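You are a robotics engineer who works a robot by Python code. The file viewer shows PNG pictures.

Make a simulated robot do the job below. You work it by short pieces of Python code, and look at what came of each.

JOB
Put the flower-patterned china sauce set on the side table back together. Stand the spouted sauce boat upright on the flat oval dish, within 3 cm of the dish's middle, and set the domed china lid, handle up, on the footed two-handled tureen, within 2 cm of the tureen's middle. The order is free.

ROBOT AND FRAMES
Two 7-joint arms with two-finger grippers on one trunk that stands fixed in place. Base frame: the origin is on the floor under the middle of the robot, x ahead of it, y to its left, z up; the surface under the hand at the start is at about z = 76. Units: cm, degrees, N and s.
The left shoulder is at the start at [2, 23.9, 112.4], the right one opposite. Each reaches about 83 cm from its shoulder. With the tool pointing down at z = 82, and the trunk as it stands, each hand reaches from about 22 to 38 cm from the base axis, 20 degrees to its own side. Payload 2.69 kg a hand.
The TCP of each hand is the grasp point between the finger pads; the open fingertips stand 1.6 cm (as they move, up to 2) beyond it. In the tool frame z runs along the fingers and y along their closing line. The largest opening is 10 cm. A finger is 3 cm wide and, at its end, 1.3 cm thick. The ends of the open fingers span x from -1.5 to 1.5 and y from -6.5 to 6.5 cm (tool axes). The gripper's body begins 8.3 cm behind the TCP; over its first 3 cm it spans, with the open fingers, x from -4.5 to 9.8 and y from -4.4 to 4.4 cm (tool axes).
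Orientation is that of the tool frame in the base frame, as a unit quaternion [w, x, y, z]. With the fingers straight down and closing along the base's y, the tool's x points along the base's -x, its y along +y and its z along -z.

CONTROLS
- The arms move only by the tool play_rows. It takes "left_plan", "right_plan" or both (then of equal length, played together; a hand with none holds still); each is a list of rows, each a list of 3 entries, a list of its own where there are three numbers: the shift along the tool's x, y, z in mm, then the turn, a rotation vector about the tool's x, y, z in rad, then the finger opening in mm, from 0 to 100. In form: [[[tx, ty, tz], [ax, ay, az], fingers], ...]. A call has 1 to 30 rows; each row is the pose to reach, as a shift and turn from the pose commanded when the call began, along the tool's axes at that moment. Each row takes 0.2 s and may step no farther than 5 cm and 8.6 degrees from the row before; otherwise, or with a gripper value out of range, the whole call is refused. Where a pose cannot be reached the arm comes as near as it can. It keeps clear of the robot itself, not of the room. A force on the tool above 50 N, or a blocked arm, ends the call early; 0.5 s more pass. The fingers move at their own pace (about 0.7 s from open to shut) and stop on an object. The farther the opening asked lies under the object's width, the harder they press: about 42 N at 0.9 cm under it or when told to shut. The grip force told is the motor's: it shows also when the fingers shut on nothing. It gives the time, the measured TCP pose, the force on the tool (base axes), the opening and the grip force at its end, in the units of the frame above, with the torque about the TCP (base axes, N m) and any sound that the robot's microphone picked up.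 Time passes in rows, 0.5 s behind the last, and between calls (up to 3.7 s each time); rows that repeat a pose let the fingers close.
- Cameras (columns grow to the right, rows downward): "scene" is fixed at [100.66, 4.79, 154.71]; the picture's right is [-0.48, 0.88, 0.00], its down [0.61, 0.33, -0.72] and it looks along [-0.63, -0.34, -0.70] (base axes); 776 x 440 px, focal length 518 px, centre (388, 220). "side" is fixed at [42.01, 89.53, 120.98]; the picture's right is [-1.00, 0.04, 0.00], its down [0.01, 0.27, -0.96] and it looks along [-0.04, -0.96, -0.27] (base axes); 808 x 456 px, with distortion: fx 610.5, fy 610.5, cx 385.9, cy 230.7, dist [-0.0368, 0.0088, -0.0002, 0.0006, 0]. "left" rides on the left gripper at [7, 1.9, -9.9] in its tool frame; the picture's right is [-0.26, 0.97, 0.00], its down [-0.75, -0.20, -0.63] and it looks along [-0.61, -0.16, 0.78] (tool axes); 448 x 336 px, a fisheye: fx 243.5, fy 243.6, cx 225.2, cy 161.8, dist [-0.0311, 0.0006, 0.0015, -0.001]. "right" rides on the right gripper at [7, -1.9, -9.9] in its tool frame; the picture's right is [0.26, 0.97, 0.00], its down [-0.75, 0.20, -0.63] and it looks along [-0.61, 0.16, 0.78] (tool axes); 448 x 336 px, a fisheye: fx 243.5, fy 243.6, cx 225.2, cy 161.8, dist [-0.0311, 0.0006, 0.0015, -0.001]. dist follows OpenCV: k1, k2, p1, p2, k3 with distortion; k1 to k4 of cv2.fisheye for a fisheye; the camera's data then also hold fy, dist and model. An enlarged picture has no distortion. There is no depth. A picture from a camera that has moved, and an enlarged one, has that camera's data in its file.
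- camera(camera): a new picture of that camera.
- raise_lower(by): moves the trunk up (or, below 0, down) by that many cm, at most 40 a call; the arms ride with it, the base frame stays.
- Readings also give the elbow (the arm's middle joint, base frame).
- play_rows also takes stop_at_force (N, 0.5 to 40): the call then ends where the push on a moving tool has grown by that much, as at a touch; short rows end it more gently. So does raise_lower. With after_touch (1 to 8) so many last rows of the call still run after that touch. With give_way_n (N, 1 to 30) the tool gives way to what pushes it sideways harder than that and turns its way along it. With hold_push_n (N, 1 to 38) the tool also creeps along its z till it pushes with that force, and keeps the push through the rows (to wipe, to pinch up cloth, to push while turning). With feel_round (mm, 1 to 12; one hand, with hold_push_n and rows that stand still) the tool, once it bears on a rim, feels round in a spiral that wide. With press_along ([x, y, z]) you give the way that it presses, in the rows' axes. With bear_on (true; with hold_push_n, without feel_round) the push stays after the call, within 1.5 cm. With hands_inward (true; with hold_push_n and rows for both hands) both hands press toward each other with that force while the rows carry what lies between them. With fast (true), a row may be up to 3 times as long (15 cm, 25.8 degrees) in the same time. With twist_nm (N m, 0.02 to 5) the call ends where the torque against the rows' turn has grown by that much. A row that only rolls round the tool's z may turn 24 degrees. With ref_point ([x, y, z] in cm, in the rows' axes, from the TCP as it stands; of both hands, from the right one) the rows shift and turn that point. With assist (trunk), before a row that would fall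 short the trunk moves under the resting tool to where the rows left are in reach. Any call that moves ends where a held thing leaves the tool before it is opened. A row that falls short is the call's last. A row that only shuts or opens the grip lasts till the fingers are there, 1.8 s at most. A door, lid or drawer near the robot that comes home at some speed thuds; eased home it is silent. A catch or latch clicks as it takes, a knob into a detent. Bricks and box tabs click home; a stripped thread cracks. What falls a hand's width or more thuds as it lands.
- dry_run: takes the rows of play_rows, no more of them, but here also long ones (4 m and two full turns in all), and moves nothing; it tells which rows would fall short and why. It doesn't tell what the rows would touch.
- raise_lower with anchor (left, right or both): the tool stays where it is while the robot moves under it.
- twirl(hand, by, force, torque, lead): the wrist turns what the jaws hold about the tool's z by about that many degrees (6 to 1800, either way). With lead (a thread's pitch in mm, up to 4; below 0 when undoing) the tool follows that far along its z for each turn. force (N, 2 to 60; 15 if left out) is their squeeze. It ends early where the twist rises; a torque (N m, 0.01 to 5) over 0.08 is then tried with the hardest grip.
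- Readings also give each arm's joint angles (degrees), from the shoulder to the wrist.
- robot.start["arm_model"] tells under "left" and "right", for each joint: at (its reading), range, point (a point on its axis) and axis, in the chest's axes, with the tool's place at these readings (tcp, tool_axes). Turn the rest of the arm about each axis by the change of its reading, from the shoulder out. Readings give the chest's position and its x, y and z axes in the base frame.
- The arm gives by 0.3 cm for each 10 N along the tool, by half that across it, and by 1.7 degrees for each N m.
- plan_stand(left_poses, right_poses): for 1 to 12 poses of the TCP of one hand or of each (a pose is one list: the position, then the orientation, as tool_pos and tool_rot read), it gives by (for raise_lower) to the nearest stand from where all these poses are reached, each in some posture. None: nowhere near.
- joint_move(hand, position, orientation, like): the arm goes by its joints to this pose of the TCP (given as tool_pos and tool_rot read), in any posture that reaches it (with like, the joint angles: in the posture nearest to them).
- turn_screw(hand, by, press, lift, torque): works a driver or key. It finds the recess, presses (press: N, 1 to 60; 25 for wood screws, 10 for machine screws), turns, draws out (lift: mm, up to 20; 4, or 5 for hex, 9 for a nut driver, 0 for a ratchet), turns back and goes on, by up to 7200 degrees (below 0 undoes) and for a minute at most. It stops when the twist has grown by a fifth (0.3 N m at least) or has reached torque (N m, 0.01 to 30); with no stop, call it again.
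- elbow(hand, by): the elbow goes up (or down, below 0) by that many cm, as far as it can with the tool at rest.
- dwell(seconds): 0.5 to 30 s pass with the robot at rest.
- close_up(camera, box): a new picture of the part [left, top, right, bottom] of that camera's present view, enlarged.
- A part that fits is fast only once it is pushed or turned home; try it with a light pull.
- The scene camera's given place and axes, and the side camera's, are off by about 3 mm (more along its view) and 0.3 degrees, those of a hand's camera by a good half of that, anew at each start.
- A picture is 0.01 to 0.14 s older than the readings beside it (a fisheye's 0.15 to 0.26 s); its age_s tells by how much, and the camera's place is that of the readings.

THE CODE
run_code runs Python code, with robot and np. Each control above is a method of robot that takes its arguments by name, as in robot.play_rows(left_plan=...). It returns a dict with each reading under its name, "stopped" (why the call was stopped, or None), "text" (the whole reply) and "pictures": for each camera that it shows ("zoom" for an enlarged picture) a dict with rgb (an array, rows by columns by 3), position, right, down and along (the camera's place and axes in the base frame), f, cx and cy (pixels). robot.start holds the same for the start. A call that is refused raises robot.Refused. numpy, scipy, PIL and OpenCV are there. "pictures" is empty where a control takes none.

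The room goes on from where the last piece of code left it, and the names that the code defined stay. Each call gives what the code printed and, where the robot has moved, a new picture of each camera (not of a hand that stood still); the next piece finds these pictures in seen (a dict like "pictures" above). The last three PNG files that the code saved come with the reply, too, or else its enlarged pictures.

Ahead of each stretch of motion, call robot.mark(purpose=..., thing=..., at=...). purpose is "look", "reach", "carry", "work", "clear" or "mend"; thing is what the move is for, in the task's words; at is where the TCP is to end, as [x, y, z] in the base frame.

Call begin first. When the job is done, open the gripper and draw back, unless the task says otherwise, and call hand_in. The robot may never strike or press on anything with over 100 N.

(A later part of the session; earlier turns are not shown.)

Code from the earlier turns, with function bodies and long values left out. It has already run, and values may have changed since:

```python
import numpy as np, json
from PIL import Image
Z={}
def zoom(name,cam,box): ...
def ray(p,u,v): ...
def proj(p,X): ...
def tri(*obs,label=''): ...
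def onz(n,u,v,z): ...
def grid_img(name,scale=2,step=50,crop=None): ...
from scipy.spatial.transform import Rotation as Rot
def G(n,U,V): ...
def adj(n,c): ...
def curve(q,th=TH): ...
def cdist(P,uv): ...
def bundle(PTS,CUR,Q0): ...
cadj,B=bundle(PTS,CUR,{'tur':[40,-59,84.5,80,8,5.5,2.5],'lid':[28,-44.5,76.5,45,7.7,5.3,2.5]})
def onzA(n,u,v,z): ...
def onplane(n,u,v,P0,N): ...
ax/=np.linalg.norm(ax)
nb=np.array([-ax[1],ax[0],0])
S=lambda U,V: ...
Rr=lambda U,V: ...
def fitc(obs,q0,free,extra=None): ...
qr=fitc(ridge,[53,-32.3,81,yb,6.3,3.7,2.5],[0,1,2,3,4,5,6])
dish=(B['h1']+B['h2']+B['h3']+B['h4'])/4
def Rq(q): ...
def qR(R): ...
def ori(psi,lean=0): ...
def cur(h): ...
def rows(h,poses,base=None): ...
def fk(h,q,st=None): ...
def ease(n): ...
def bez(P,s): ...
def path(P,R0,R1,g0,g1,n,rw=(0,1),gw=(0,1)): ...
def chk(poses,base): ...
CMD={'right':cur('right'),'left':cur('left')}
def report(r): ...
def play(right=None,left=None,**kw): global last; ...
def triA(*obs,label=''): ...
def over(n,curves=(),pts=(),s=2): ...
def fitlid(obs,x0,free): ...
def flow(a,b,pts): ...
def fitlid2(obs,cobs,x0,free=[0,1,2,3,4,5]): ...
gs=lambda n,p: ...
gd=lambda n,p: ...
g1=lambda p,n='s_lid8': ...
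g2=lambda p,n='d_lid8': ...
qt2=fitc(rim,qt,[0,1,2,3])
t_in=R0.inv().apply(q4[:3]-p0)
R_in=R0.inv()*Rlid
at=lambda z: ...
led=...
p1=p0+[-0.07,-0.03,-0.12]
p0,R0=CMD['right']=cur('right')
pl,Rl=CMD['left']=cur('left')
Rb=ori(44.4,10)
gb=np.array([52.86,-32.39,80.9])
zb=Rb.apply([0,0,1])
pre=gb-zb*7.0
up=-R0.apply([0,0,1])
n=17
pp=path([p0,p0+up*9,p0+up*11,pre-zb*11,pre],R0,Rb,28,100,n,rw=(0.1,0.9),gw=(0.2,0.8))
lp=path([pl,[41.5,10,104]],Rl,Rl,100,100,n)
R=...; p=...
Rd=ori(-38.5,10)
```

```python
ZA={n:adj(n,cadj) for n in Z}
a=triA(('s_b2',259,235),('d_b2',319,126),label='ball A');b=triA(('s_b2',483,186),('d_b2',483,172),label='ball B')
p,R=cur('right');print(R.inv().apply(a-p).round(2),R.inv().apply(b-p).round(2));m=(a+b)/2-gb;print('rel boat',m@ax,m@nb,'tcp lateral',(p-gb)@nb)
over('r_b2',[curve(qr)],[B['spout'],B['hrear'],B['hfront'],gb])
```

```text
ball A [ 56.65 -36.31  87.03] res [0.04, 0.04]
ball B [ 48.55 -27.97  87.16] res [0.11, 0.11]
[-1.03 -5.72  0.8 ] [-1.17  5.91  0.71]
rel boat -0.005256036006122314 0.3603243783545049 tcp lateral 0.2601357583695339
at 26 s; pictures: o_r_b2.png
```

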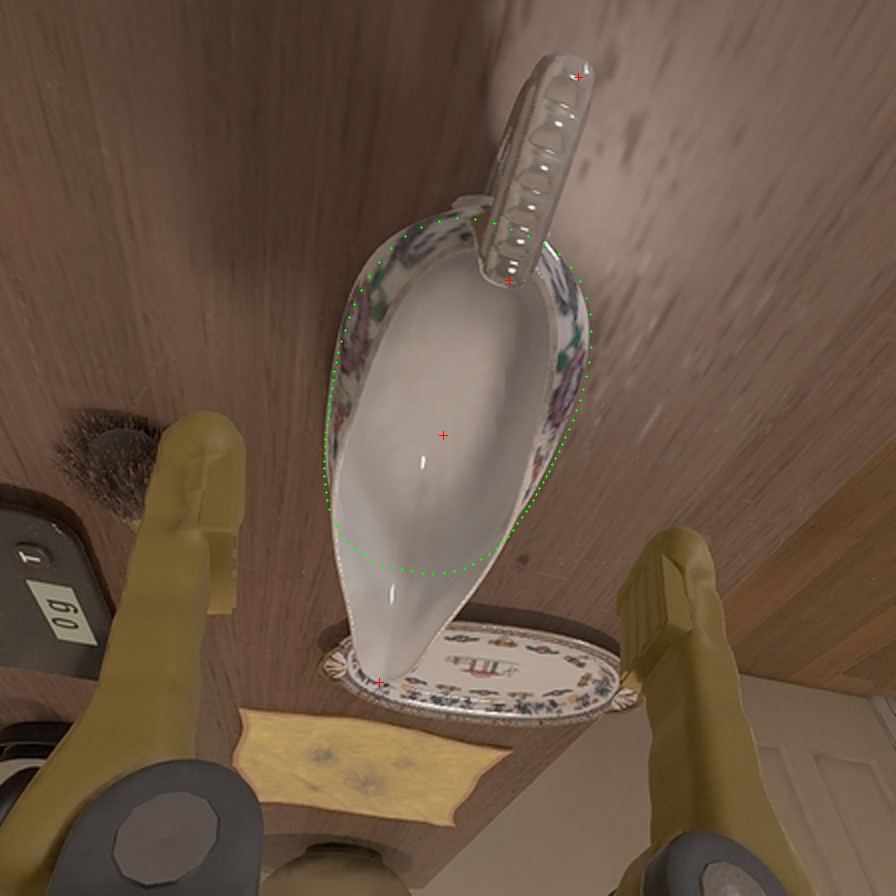

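```python
p0,R0=CMD['right']=cur('right')
tgt=gb-0.05*nb
r=play(right=path([p0,tgt],R0,Rb,100,94,6))
p0,R0=CMD['right']=cur('right');e=float((tgt-p0)@nb);print('lateral error',e)
p1=p0+nb*(e*0.8 if abs(e)>0.12 else 0)
if not r['stopped']:
    r=play(right=[(p1,R0,84),(p1,R0,68),(p1,R0,68)])
zoom('r_b3','right',[80,40,370,290]);zoom('s_b3','scene',[280,205,400,325]);zoom('d_b3','side',[250,210,370,300]);
```

```text
rows 6 max step 1.72 max turn 0.1
clock: 27.6
left_tool_pos: [41.34, 9.97, 104.06]
left_tool_rot: [-0.001, 0.0, 1.0, 0.0]
left_contact_force: [0.3, 0.1, -0.1]
left_torque: [-0.04, 0.01, 0.02]
left_opening: 10.02
left_gripper_force: 0.1
left_joint angles: [118.2, 30.5, 78.9, 107.0, 113.3, 86.6, -106.5]
left_elbow: [27.9, 37.59, 125.64]
right_tool_pos: [52.86, -32.6, 81.06]
right_tool_rot: [0.081, -0.377, 0.922, 0.034]
right_contact_force: [0.2, 0.3, -1.2]
right_torque: [0.03, 0.0, 0.02]
right_opening: 9.42
right_gripper_force: 0.0
right_joint angles: [120.3, 14.4, -3.7, 87.0, 11.1, -26.7, -68.6]
right_elbow: [30.39, -32.17, 125.7]
right joints allow a turn about the tool's z of: [270.0, -150.0]
trunk travel left (down, up): [-35.1, 33.9]
chest position: [1.97, 0.06, 112.29]
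chest axes: [[0.9998, 0.0, -0.0174], [0.0, 1.0, 0.0], [0.0174, 0.0, 0.9998]]
stopped None | pos [ 52.86 -32.6   81.06] psi,-lean,roll [ 44.47 -10.08   0.09] | F [0.2, 0.3, -1.2] T [0.03, 0.0, 0.02] | open 9.42 grip 0.0
lateral error 0.09953364009174413
rows 3 max step 0.0 max turn 0.0
clock: 29.4
left_tool_pos: [41.3, 9.98, 104.07]
left_tool_rot: [-0.001, 0.0, 1.0, 0.0]
left_contact_force: [-0.1, 0.8, 0.3]
left_mean force: [0.06, -0.04, 0.12]
left_torque: [0.02, 0.03, 0.01]
left_opening: 10.02
left_gripper_force: 0.1
left_joint angles: [118.2, 30.5, 78.9, 107.0, 113.3, 86.6, -106.5]
left_elbow: [27.9, 37.59, 125.64]
right_tool_pos: [52.87, -32.65, 81.06]
right_tool_rot: [0.08, -0.377, 0.922, 0.033]
right_contact_force: [-0.8, 0.3, 2.5]
right_mean force: [0.05, -0.08, 0.46]
right_torque: [0.14, 0.04, 0.03]
right_opening: 7.65
right_gripper_force: 34.2
right_joint angles: [120.2, 14.3, -3.8, 86.8, 11.0, -26.8, -68.6]
right_elbow: [30.33, -32.18, 125.47]
right joints allow a turn about the tool's z of: [270.0, -150.0]
trunk travel left (down, up): [-35.1, 33.9]
chest position: [1.94, 0.07, 112.29]
chest axes: [[0.9999, 0.0, -0.017], [0.0, 1.0, -0.0001], [0.017, 0.0001, 0.9999]]
stopped None | pos [ 52.87 -32.65  81.06] psi,-lean,roll [ 4.448e+01 -9.930e+00  3.000e-02] | F [-0.8, 0.3, 2.5] T [0.14, 0.04, 0.03] | open 7.65 grip 34.2
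r_b3 (448, 448, 3) {'position': array([ 48.02, -39.76,  89.34]), 'right': array([-0.8575,  0.5126, -0.0431]), 'down': array([0.3113, 0.5839, 0.7498]), 'along': array([ 0.4094,  0.6296, -0.6603]), 'f': 284.1, 'cx': 224.2, 'cy': 217.4, 'age_s': 0.201}
s_b3 (440, 776, 3) {'position': array([100.66,   4.79, 154.71]), 'right': array([-0.4781,  0.8783,  0.    ]), 'down': array([ 0.6138,  0.3341, -0.7152]), 'along': array([-0.6282, -0.342 , -0.6989]), 'f': 1900.2, 'cx': 564.0, 'cy': 55.0, 'age_s': 0.108}
d_b3 (455, 808, 3) {'position': array([ 42.01,  89.53, 120.98]), 'right': array([-0.9991,  0.0413,  0.    ]), 'down': array([ 0.011 ,  0.2658, -0.964 ]), 'along': array([-0.0398, -0.9631, -0.266 ]), 'f': 3081.8, 'cx': 787.9, 'cy': 104.6, 'age_s': 0.125}
at 29 s; pictures: scene, right, side, r_b3.png, s_b3.png, d_b3.png
```

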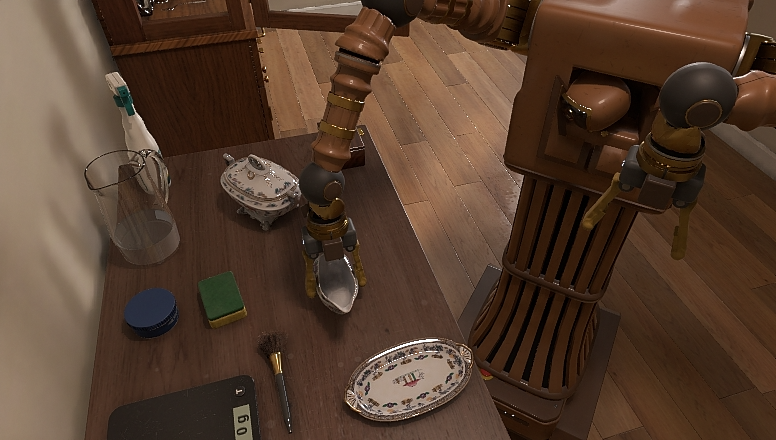

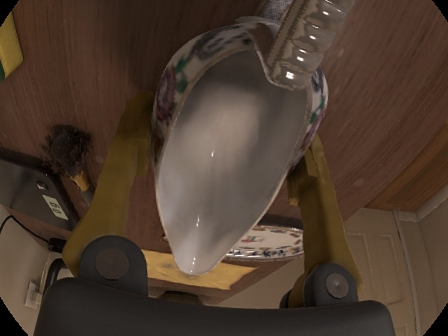

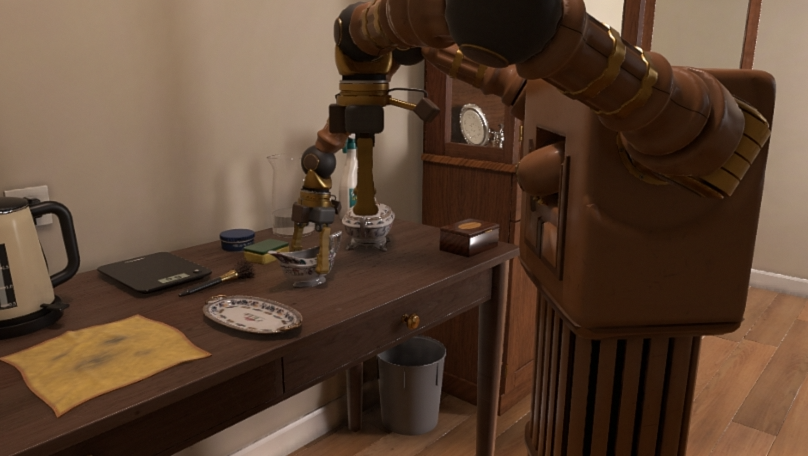

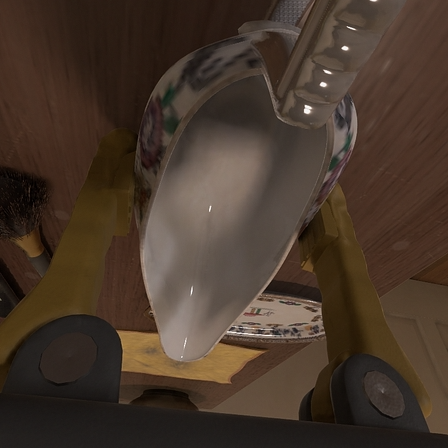

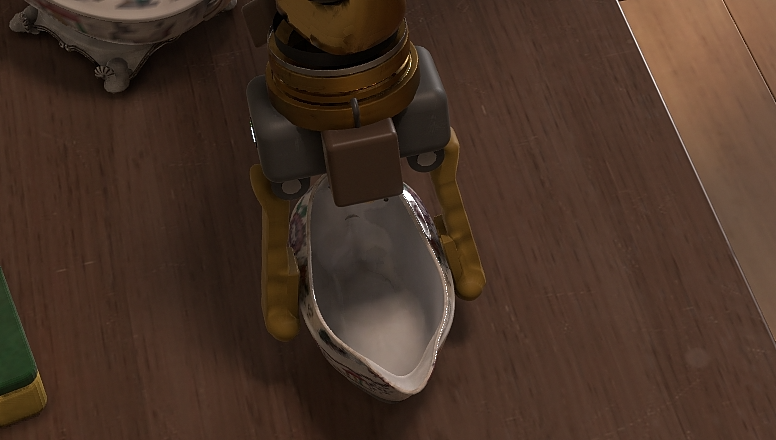

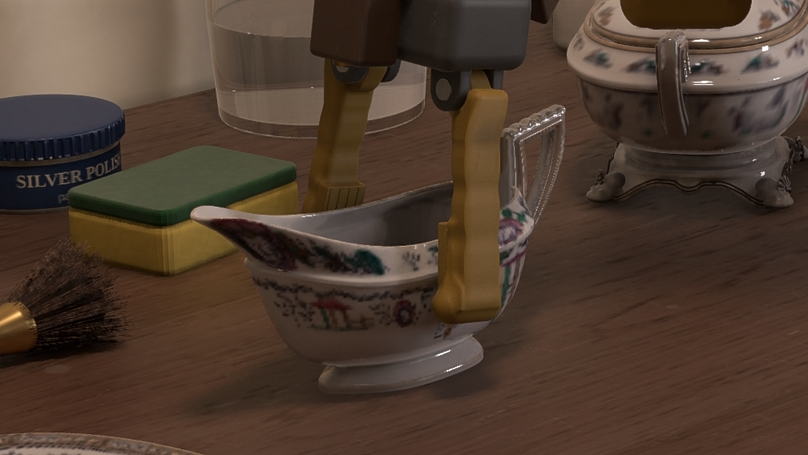

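```python
grasp_b=cur('right')
p0,R0=CMD['right']
robot.mark(purpose='carry',thing='spouted sauce boat',at=[61.65,-12.65,81.75])
r=play(right=path([p0,p0+[0,0,1.8]],R0,R0,64,64,4))
zoom('r_b4','right',[80,40,370,290]);zoom('d_b4','side',[250,210,370,300]);
flow('r_b3','r_b4',[(168,116),(152,135),(205,65),(183,358),(343,120)]);
```

```text
rows 4 max step 0.64 max turn 0.0
clock: 30.6
left_tool_pos: [41.34, 9.96, 104.06]
left_tool_rot: [-0.001, 0.0, 1.0, 0.0]
left_contact_force: [0.1, -0.3, 0.2]
left_torque: [0.0, -0.04, 0.01]
left_opening: 10.02
left_gripper_force: 0.0
left_joint angles: [118.2, 30.5, 78.9, 107.0, 113.3, 86.6, -106.5]
left_elbow: [27.9, 37.59, 125.64]
right_tool_pos: [52.93, -32.67, 82.65]
right_tool_rot: [0.081, -0.376, 0.922, 0.031]
right_contact_force: [0.4, -0.3, -1.8]
right_torque: [0.02, -0.02, -0.01]
right_opening: 7.65
right_gripper_force: 34.1
right_joint angles: [122.8, 13.8, -4.5, 88.2, 10.7, -27.7, -68.0]
right_elbow: [29.79, -31.82, 127.01]
right joints allow a turn about the tool's z of: [270.0, -150.0]
trunk travel left (down, up): [-35.1, 33.9]
chest position: [1.98, 0.05, 112.29]
chest axes: [[0.9998, 0.0, -0.0174], [0.0, 1.0, 0.0001], [0.0174, -0.0001, 0.9998]]
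stopped None | pos [ 52.93 -32.67  82.65] psi,-lean,roll [44.39 -9.95 -0.22] | F [0.4, -0.3, -1.8] T [0.02, -0.02, -0.01] | open 7.65 grip 34.1
r_b4 (448, 448, 3) {'position': array([ 48.17, -39.81,  90.89]), 'right': array([-0.8578,  0.5118, -0.0473]), 'down': array([0.3091, 0.587 , 0.7482]), 'along': array([ 0.4107,  0.6273, -0.6617]), 'f': 284.1, 'cx': 224.2, 'cy': 217.4, 'age_s': 0.173}
d_b4 (455, 808, 3) {'position': array([ 42.01,  89.53, 120.98]), 'right': array([-0.9991,  0.0413,  0.    ]), 'down': array([ 0.011 ,  0.2658, -0.964 ]), 'along': array([-0.0398, -0.9631, -0.266 ]), 'f': 3081.8, 'cx': 787.9, 'cy': 104.6, 'age_s': 0.13}
[[-0.20000000298023224, 0.07000000029802322], [-0.029999999329447746, 0.009999999776482582], [-0.27000001072883606, 0.18000000715255737], [-0.3199999928474426, 0.9399999976158142], [-0.029999999329447746, -0.1599999964237213]]
at 31 s; pictures: scene, right, side, r_b4.png, d_b4.png
```

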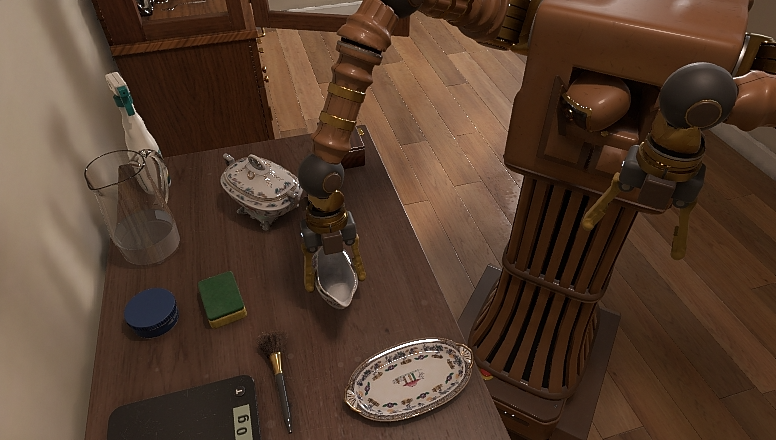

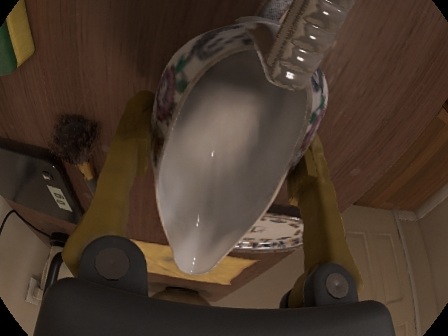

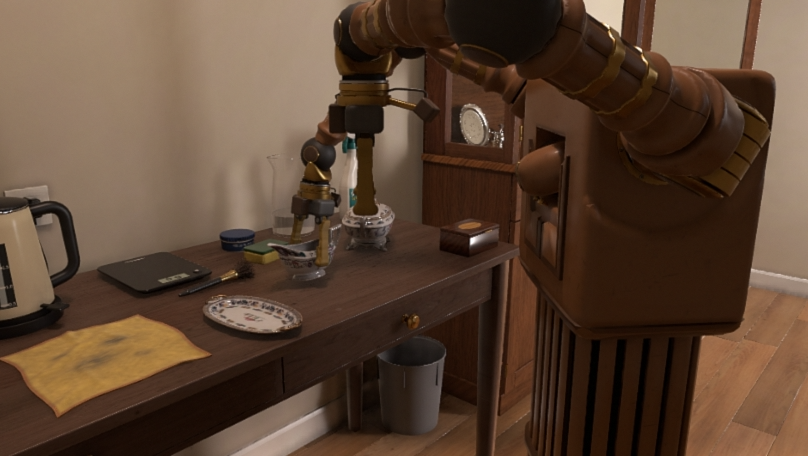

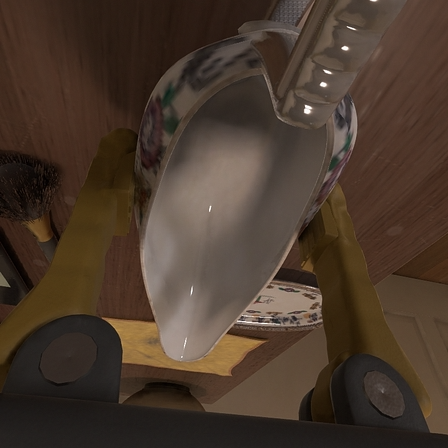

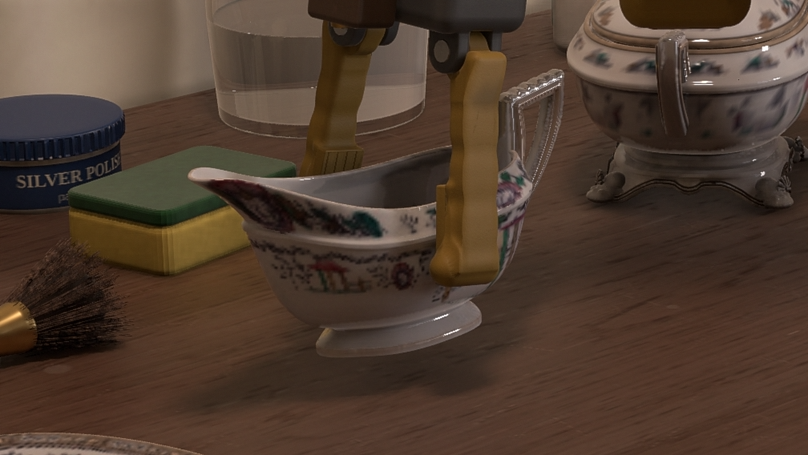

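```python
pg,Rg=grasp_b
tb=Rg.inv().apply(np.array([52.80,-32.50,76.0])-pg)
Rd=Rot.from_euler('z',-38.5-44.5,degrees=True)*Rg
pd=np.array([dish[0],dish[1],76.7])-Rd.apply(tb);print(pd)
p0,R0=CMD['right']=cur('right')
hov=pd+[0,0,1.3]
pp=path([p0,p0+[0,0,5],hov+[0,0,6],hov],R0,Rd,64,64,21,rw=(0.02,0.96))
for p,R,g in pp: print(p.round(1),end=' ')
t=robot.dry_run(right_plan=rows('right',pp))['text'];print(t)
assert 'every row' in t
r=play(right=pp)
zoom('r_b5','right',[80,40,370,290]);zoom('s_b5','scene',[325,300,485,430]);zoom('d_b5','side',[185,250,325,345]);
flow('r_b3','r_b5',[(168,116),(152,135),(205,65),(183,358),(343,120)]);
```

```text
[ 61.53116156 -12.73750966  81.76      ]
[ 52.9 -32.7  82.8] [ 53.  -32.6  83.2] [ 53.1 -32.3  83.8] [ 53.3 -31.7  84.5] [ 53.7 -30.8  85.1] [ 54.2 -29.7  85.6] [ 54.8 -28.3  86.1] [ 55.5 -26.8  86.5] [ 56.2 -25.2  86.8] [ 56.9 -23.5  86.9] [ 57.6 -21.8  87. ] [ 58.3 -20.1  87. ] [ 59.1 -18.5  86.8] [ 59.7 -17.   86.5] [ 60.3 -15.6  86.1] [ 60.8 -14.5  85.6] [ 61.2 -13.6  85. ] [ 61.4 -13.   84.2] [ 61.5 -12.8  83.6] [ 61.5 -12.7  83.2] [ 61.5 -12.7  83.1] every row is in reach
rows 21 max step 1.86 max turn 6.59
clock: 36.3
left_tool_pos: [41.35, 9.97, 104.05]
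left_tool_rot: [-0.001, 0.0, 1.0, 0.0]
left_contact_force: [0.7, -0.1, 0.7]
left_torque: [0.02, -0.02, -0.02]
left_opening: 10.02
left_gripper_force: 0.0
left_joint angles: [118.3, 30.5, 78.9, 106.9, 113.3, 86.7, -106.6]
left_elbow: [27.99, 37.42, 125.87]
right_tool_pos: [61.59, -12.62, 83.17]
right_tool_rot: [0.077, 0.33, 0.941, -0.027]
right_contact_force: [0.6, -0.2, -2.5]
right_torque: [-0.02, 0.02, -0.02]
right_opening: 7.65
right_gripper_force: 33.8
right_joint angles: [109.5, -8.9, 12.0, 57.4, -21.9, -47.1, 64.8]
right_elbow: [32.99, -18.18, 120.28]
right joints allow a turn about the tool's z of: [120.0, -250.0]
trunk travel left (down, up): [-35.1, 33.9]
chest position: [2.0, -0.09, 112.35]
chest axes: [[0.9998, 0.0, -0.0176], [0.0, 1.0, 0.0], [0.0176, 0.0, 0.9998]]
stopped None | pos [ 61.59 -12.62  83.17] psi,-lean,roll [-38.65  -9.36   0.  ] | F [0.6, -0.2, -2.5] T [-0.02, 0.02, -0.02] | open 7.65 grip 33.8
r_b5 (448, 448, 3) {'position': array([53.79, -8.56, 91.63]), 'right': array([ 0.4057,  0.913 , -0.0425]), 'down': array([ 0.6233, -0.2424,  0.7435]), 'along': array([ 0.6685, -0.328 , -0.6674]), 'f': 284.1, 'cx': 224.2, 'cy': 217.4, 'age_s': 0.185}
s_b5 (440, 776, 3) {'position': array([100.66,   4.79, 154.71]), 'right': array([-0.4781,  0.8783,  0.    ]), 'down': array([ 0.6138,  0.3341, -0.7152]), 'along': array([-0.6282, -0.342 , -0.6989]), 'f': 1754.1, 'cx': 330.5, 'cy': -270.8, 'age_s': 0.125}
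d_b5 (455, 808, 3) {'position': array([ 42.01,  89.53, 120.98]), 'right': array([-0.9991,  0.0413,  0.    ]), 'down': array([ 0.011 ,  0.2658, -0.964 ]), 'along': array([-0.0398, -0.9631, -0.266 ]), 'f': 2904.4, 'cx': 1029.5, 'cy': -91.8, 'age_s': 0.109}
[[-0.8999999761581421, 0.5], [-23.700000762939453, 105.68000030517578], [-1.600000023841858, 0.8100000023841858], [-11.789999961853027, -6.369999885559082], [0.05000000074505806, 0.17000000178813934]]
at 36 s; pictures: scene, right, side, r_b5.png, s_b5.png, d_b5.png
```

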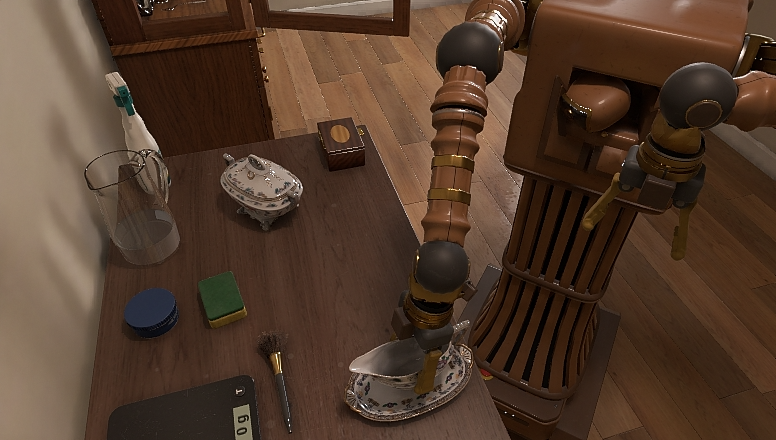

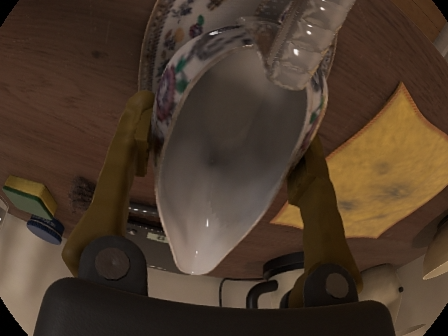

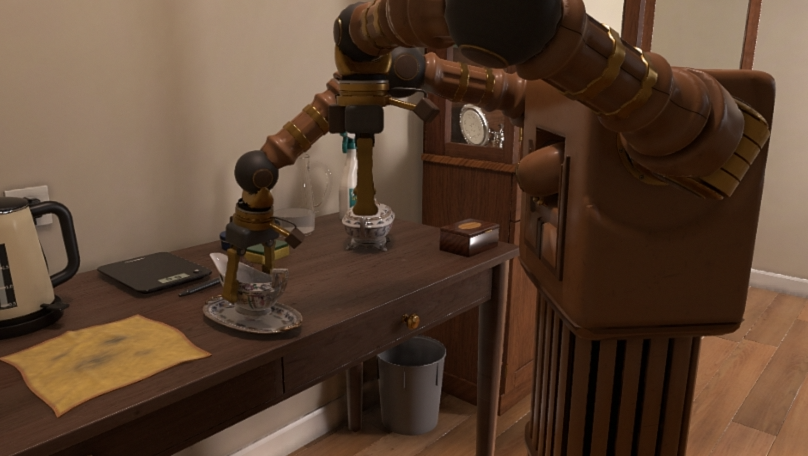

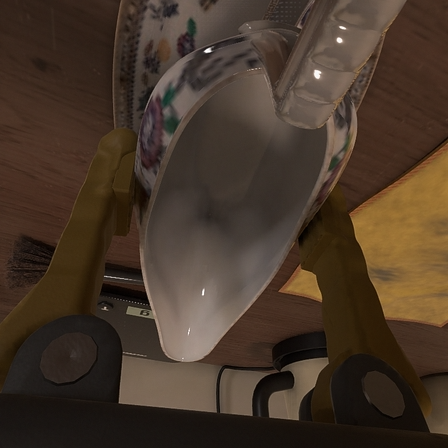

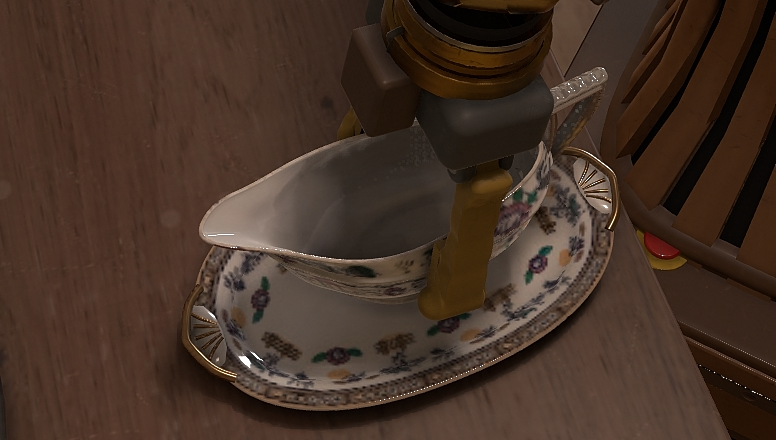

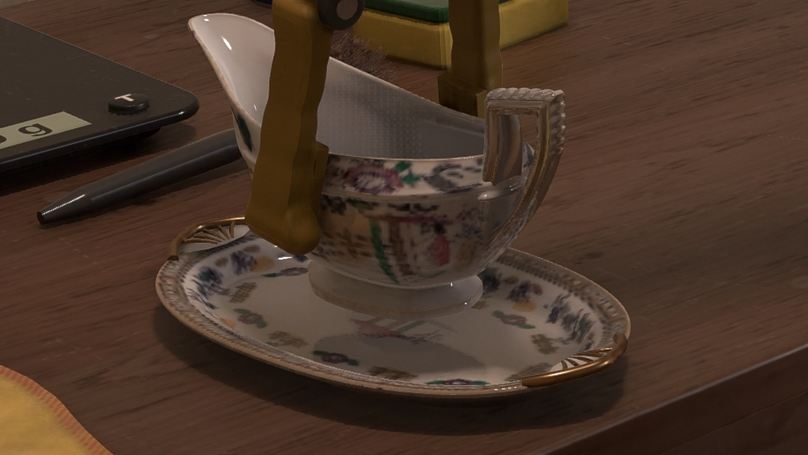

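```python
p0,R0=CMD['right']=cur('right')
pp=[(np.array([p0[0],p0[1],z]),R0,64) for z in [82.95,82.6,82.3,82.1,81.95,81.85,81.75,81.65,81.55,81.45,81.35]]
r=play(right=pp,stop_at_force=3.0)
zoom('s_b6','scene',[325,300,485,430]);zoom('d_b6','side',[185,250,325,345]);
```

```text
rows 11 max step 0.35 max turn 0.0
clock: 39.1
left_tool_pos: [41.32, 10.02, 104.01]
left_tool_rot: [-0.001, 0.0, 1.0, 0.0]
left_contact_force: [-0.3, -0.8, -0.4]
left_torque: [-0.02, -0.03, -0.01]
left_opening: 10.02
left_gripper_force: 0.1
left_joint angles: [118.2, 30.6, 78.9, 107.0, 113.3, 86.6, -106.6]
left_elbow: [28.09, 37.95, 125.78]
right_tool_pos: [61.61, -12.72, 81.63]
right_tool_rot: [0.079, 0.329, 0.941, -0.028]
right_contact_force: [1.3, -0.3, -1.3]
right_torque: [-0.07, -0.09, 0.01]
right_opening: 7.65
right_gripper_force: 34.9
right_joint angles: [107.3, -9.3, 11.3, 56.0, -22.0, -46.2, 65.0]
right_elbow: [33.16, -18.29, 118.9]
right joints allow a turn about the tool's z of: [120.0, -250.0]
trunk travel left (down, up): [-35.0, 34.0]
chest position: [1.99, -0.09, 112.35]
chest axes: [[0.9998, 0.0, -0.0175], [0.0, 1.0, 0.0], [0.0175, 0.0, 0.9998]]
stopped in row 11 (right hand): the force on the tool changed by as much as was asked; the commanded pose now lies on the row's line, as far along as the tool got
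stopped stopped in row 11 (right hand): the force on the tool changed by as much as was asked; the commanded pose now lies on the row's line, as far along as the tool got | pos [ 61.61 -12.72  81.63] psi,-lean,roll [-38.54  -9.61  -0.04] | F [1.3, -0.3, -1.3] T [-0.07, -0.09, 0.01] | open 7.65 grip 34.9
s_b6 (440, 776, 3) {'position': array([100.66,   4.79, 154.71]), 'right': array([-0.4781,  0.8783,  0.    ]), 'down': array([ 0.6138,  0.3341, -0.7152]), 'along': array([-0.6282, -0.342 , -0.6989]), 'f': 1754.1, 'cx': 330.5, 'cy': -270.8, 'age_s': 0.124}
d_b6 (455, 808, 3) {'position': array([ 42.01,  89.53, 120.98]), 'right': array([-0.9991,  0.0413,  0.    ]), 'down': array([ 0.011 ,  0.2658, -0.964 ]), 'along': array([-0.0398, -0.9631, -0.266 ]), 'f': 2904.4, 'cx': 1029.5, 'cy': -91.8, 'age_s': 0.108}
at 39 s; pictures: scene, right, side, s_b6.png, d_b6.png
```

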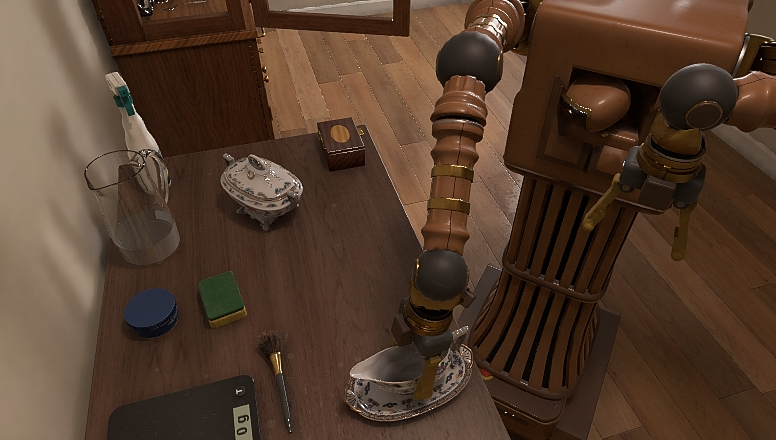

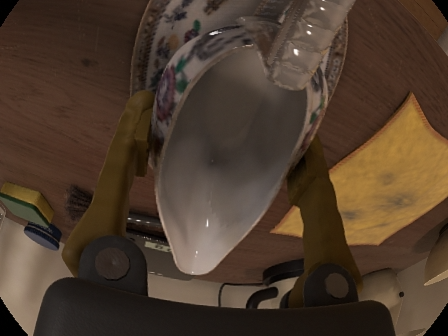

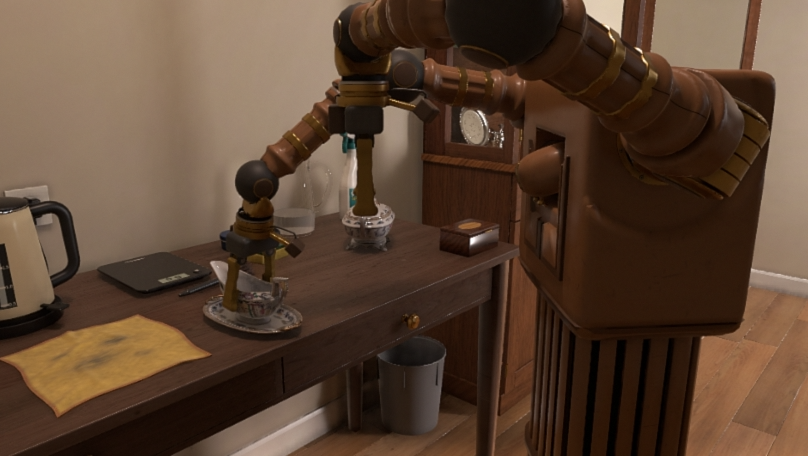

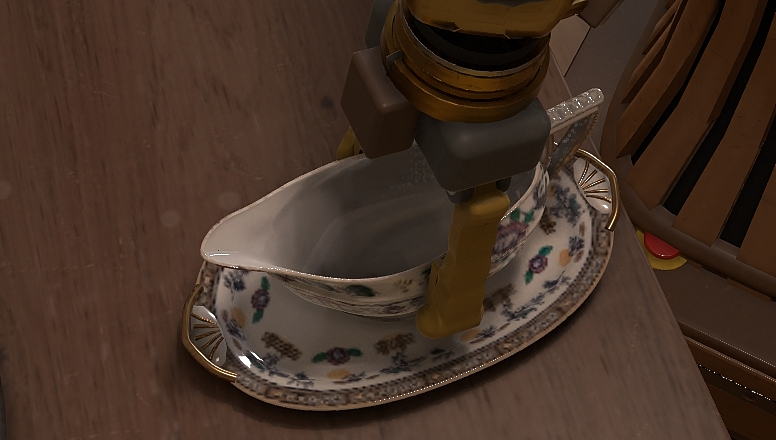

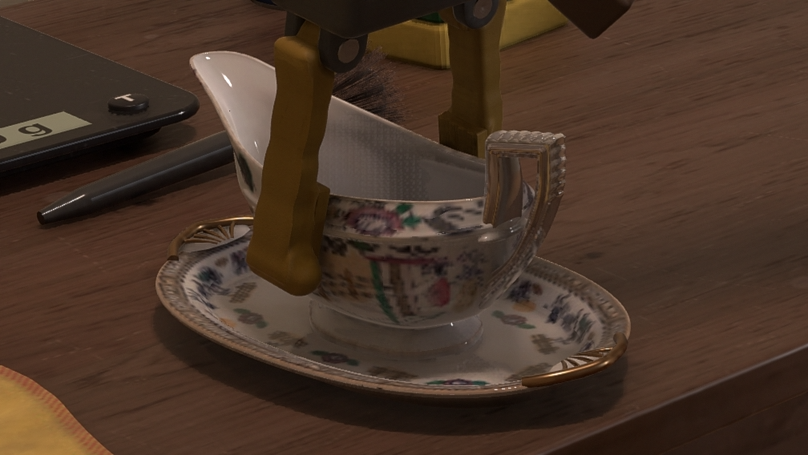

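```python
p0,R0=CMD['right']=cur('right');up=-R0.apply([0,0,1])
end=np.array([54.0,-14.0,101.0])
pp=[(p0,R0,82),(p0,R0,100)]+path([p0,p0+up*12,p0+up*15,end],R0,R0,100,100,11)
for p,R,g in pp: print(p.round(1),end=' ')
t=robot.dry_run(right_plan=rows('right',pp))['text'];print(t)
assert 'every row' in t
robot.mark(purpose='clear',thing='spouted sauce boat',at=[float(a) for a in end])
r=play(right=pp)
zoom('s_b7','scene',[325,300,485,430]);zoom('d_b7','side',[185,250,325,345]);zoom('s_lid11','scene',[210,135,315,225]);
```

```text
[ 61.6 -12.7  81.6] [ 61.6 -12.7  81.6] [ 61.6 -12.7  82.1] [ 61.4 -12.5  83.3] [ 61.1 -12.3  85.4] [ 60.7 -12.1  87.9] [ 60.2 -11.9  90.9] [ 59.4 -11.8  93.9] [ 58.1 -12.1  96.6] [ 56.6 -12.7  98.6] [ 55.2 -13.4  99.9] [ 54.3 -13.8 100.7] [ 54. -14. 101.] every row is in reach
rows 13 max step 3.11 max turn 0.0
clock: 42.8
left_tool_pos: [41.27, 10.04, 104.05]
left_tool_rot: [-0.001, 0.0, 1.0, 0.0]
left_contact_force: [0.5, 0.0, -0.4]
left_torque: [-0.01, -0.03, 0.03]
left_opening: 10.02
left_gripper_force: 0.0
left_joint angles: [118.3, 30.6, 78.9, 107.0, 113.3, 86.7, -106.6]
left_elbow: [28.09, 37.95, 125.78]
right_tool_pos: [53.98, -13.97, 101.01]
right_tool_rot: [0.079, 0.331, 0.94, -0.028]
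right_contact_force: [-0.3, 0.0, 0.5]
right_torque: [0.01, 0.01, -0.03]
right_opening: 9.98
right_gripper_force: 0.0
right_joint angles: [141.7, -4.4, 16.5, 85.0, -18.8, -51.8, 65.1]
right_elbow: [24.33, -20.47, 135.68]
right joints allow a turn about the tool's z of: [80.0, -260.0]
trunk travel left (down, up): [-35.0, 34.0]
chest position: [1.98, -0.09, 112.32]
chest axes: [[0.9998, 0.0, -0.0173], [0.0, 1.0, 0.0], [0.0173, 0.0, 0.9998]]
stopped None | pos [ 53.98 -13.97 101.01] psi,-lean,roll [-3.88e+01 -9.61e+00 -2.00e-02] | F [-0.3, 0.0, 0.5] T [0.01, 0.01, -0.03] | open 9.98 grip 0.0
s_b7 (440, 776, 3) {'position': array([100.66,   4.79, 154.71]), 'right': array([-0.4781,  0.8783,  0.    ]), 'down': array([ 0.6138,  0.3341, -0.7152]), 'along': array([-0.6282, -0.342 , -0.6989]), 'f': 1754.1, 'cx': 330.5, 'cy': -270.8, 'age_s': 0.106}
d_b7 (455, 808, 3) {'position': array([ 42.01,  89.53, 120.98]), 'right': array([-0.9991,  0.0413,  0.    ]), 'down': array([ 0.011 ,  0.2658, -0.964 ]), 'along': array([-0.0398, -0.9631, -0.266 ]), 'f': 2904.4, 'cx': 1029.5, 'cy': -91.8, 'age_s': 0.124}
s_lid11 (440, 776, 3) {'position': array([100.66,   4.79, 154.71]), 'right': array([-0.4781,  0.8783,  0.    ]), 'down': array([ 0.6138,  0.3341, -0.7152]), 'along': array([-0.6282, -0.342 , -0.6989]), 'f': 2533.6, 'cx': 1001.6, 'cy': 415.6, 'age_s': 0.106}
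at 43 s; pictures: scene, right, side, s_b7.png, d_b7.png, s_lid11.png
```

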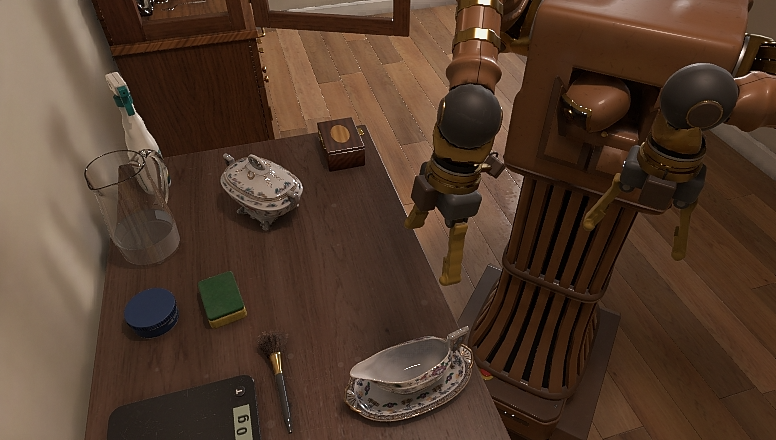

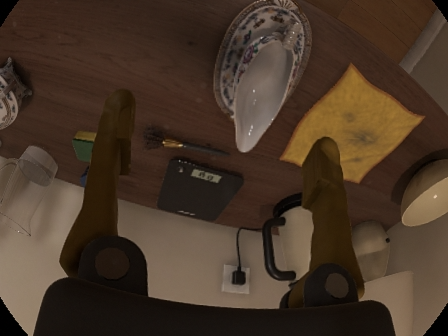

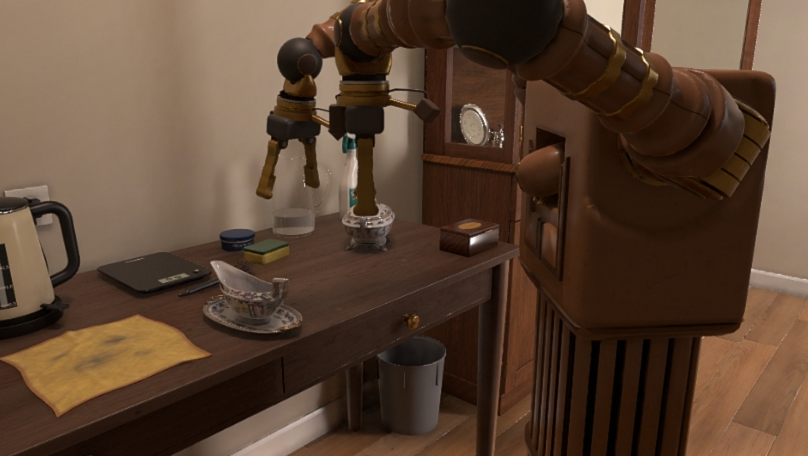

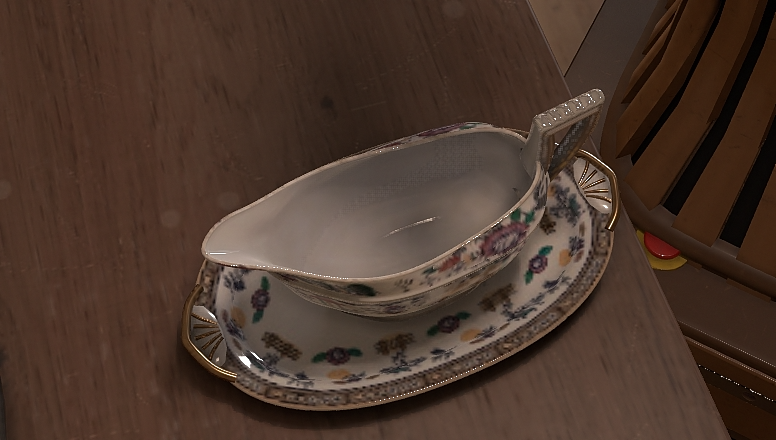

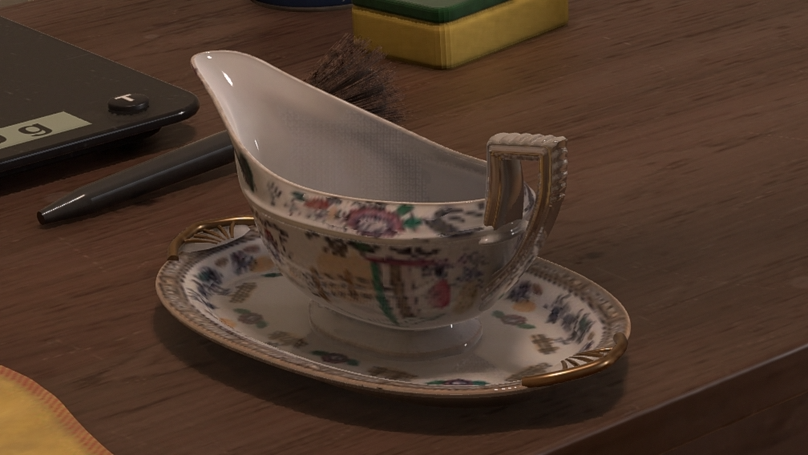

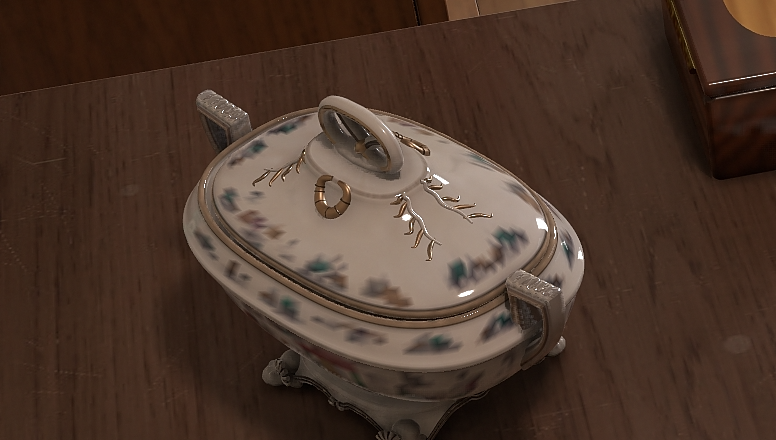

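```python
ZA={n:adj(n,cadj) for n in Z}
sp=triA(('s_b7',203,250),('d_b7',200,53),label='spout');hr=triA(('s_b7',601,93),('d_b7',560,141),label='handle rear')
c=hr+(sp-hr)*9.34/19.33;print('boat off dish middle',np.linalg.norm((c-dish)[:2]).round(2))
print('dish handle moved',np.linalg.norm(triA(('s_b7',610,230),('d_b7',523,382))-B['h2']).round(2))
sv=[(427,260),(492,215),(475,204),(459,196),(411,247),(441,244),(472,223)]
dv=[(325,205),(425,208),(425,197),(420,187),(330,195),(352,202),(398,203)]
q5=fitlid2([(i,'s_lid11',*p) for i,p in enumerate(sv)]+[(i,'d_lid10',*p) for i,p in enumerate(dv)],[],[39.9,-59.3,85,81,0,0],[0,1,2,3])
print('lid off tureen middle',np.linalg.norm(q5[:2]-qt2[:2]).round(2))
```

```text
spout [ 69.48 -18.78  85.55] res [0.03, 0.03]
handle rear [54.24 -6.73 86.08] res [0.03, 0.03]
boat off dish middle 0.12
 [55.68 -4.72 77.85] res [0.0, 0.0]
dish handle moved 0.04
[ 39.86 -59.15  85.17  80.56   0.     0.  ] rms 0.027
lid off tureen middle 0.18
at 43 s; pictures: none, as the robot has not moved
```

Request:
hand_in()

```text
Handed in.
```

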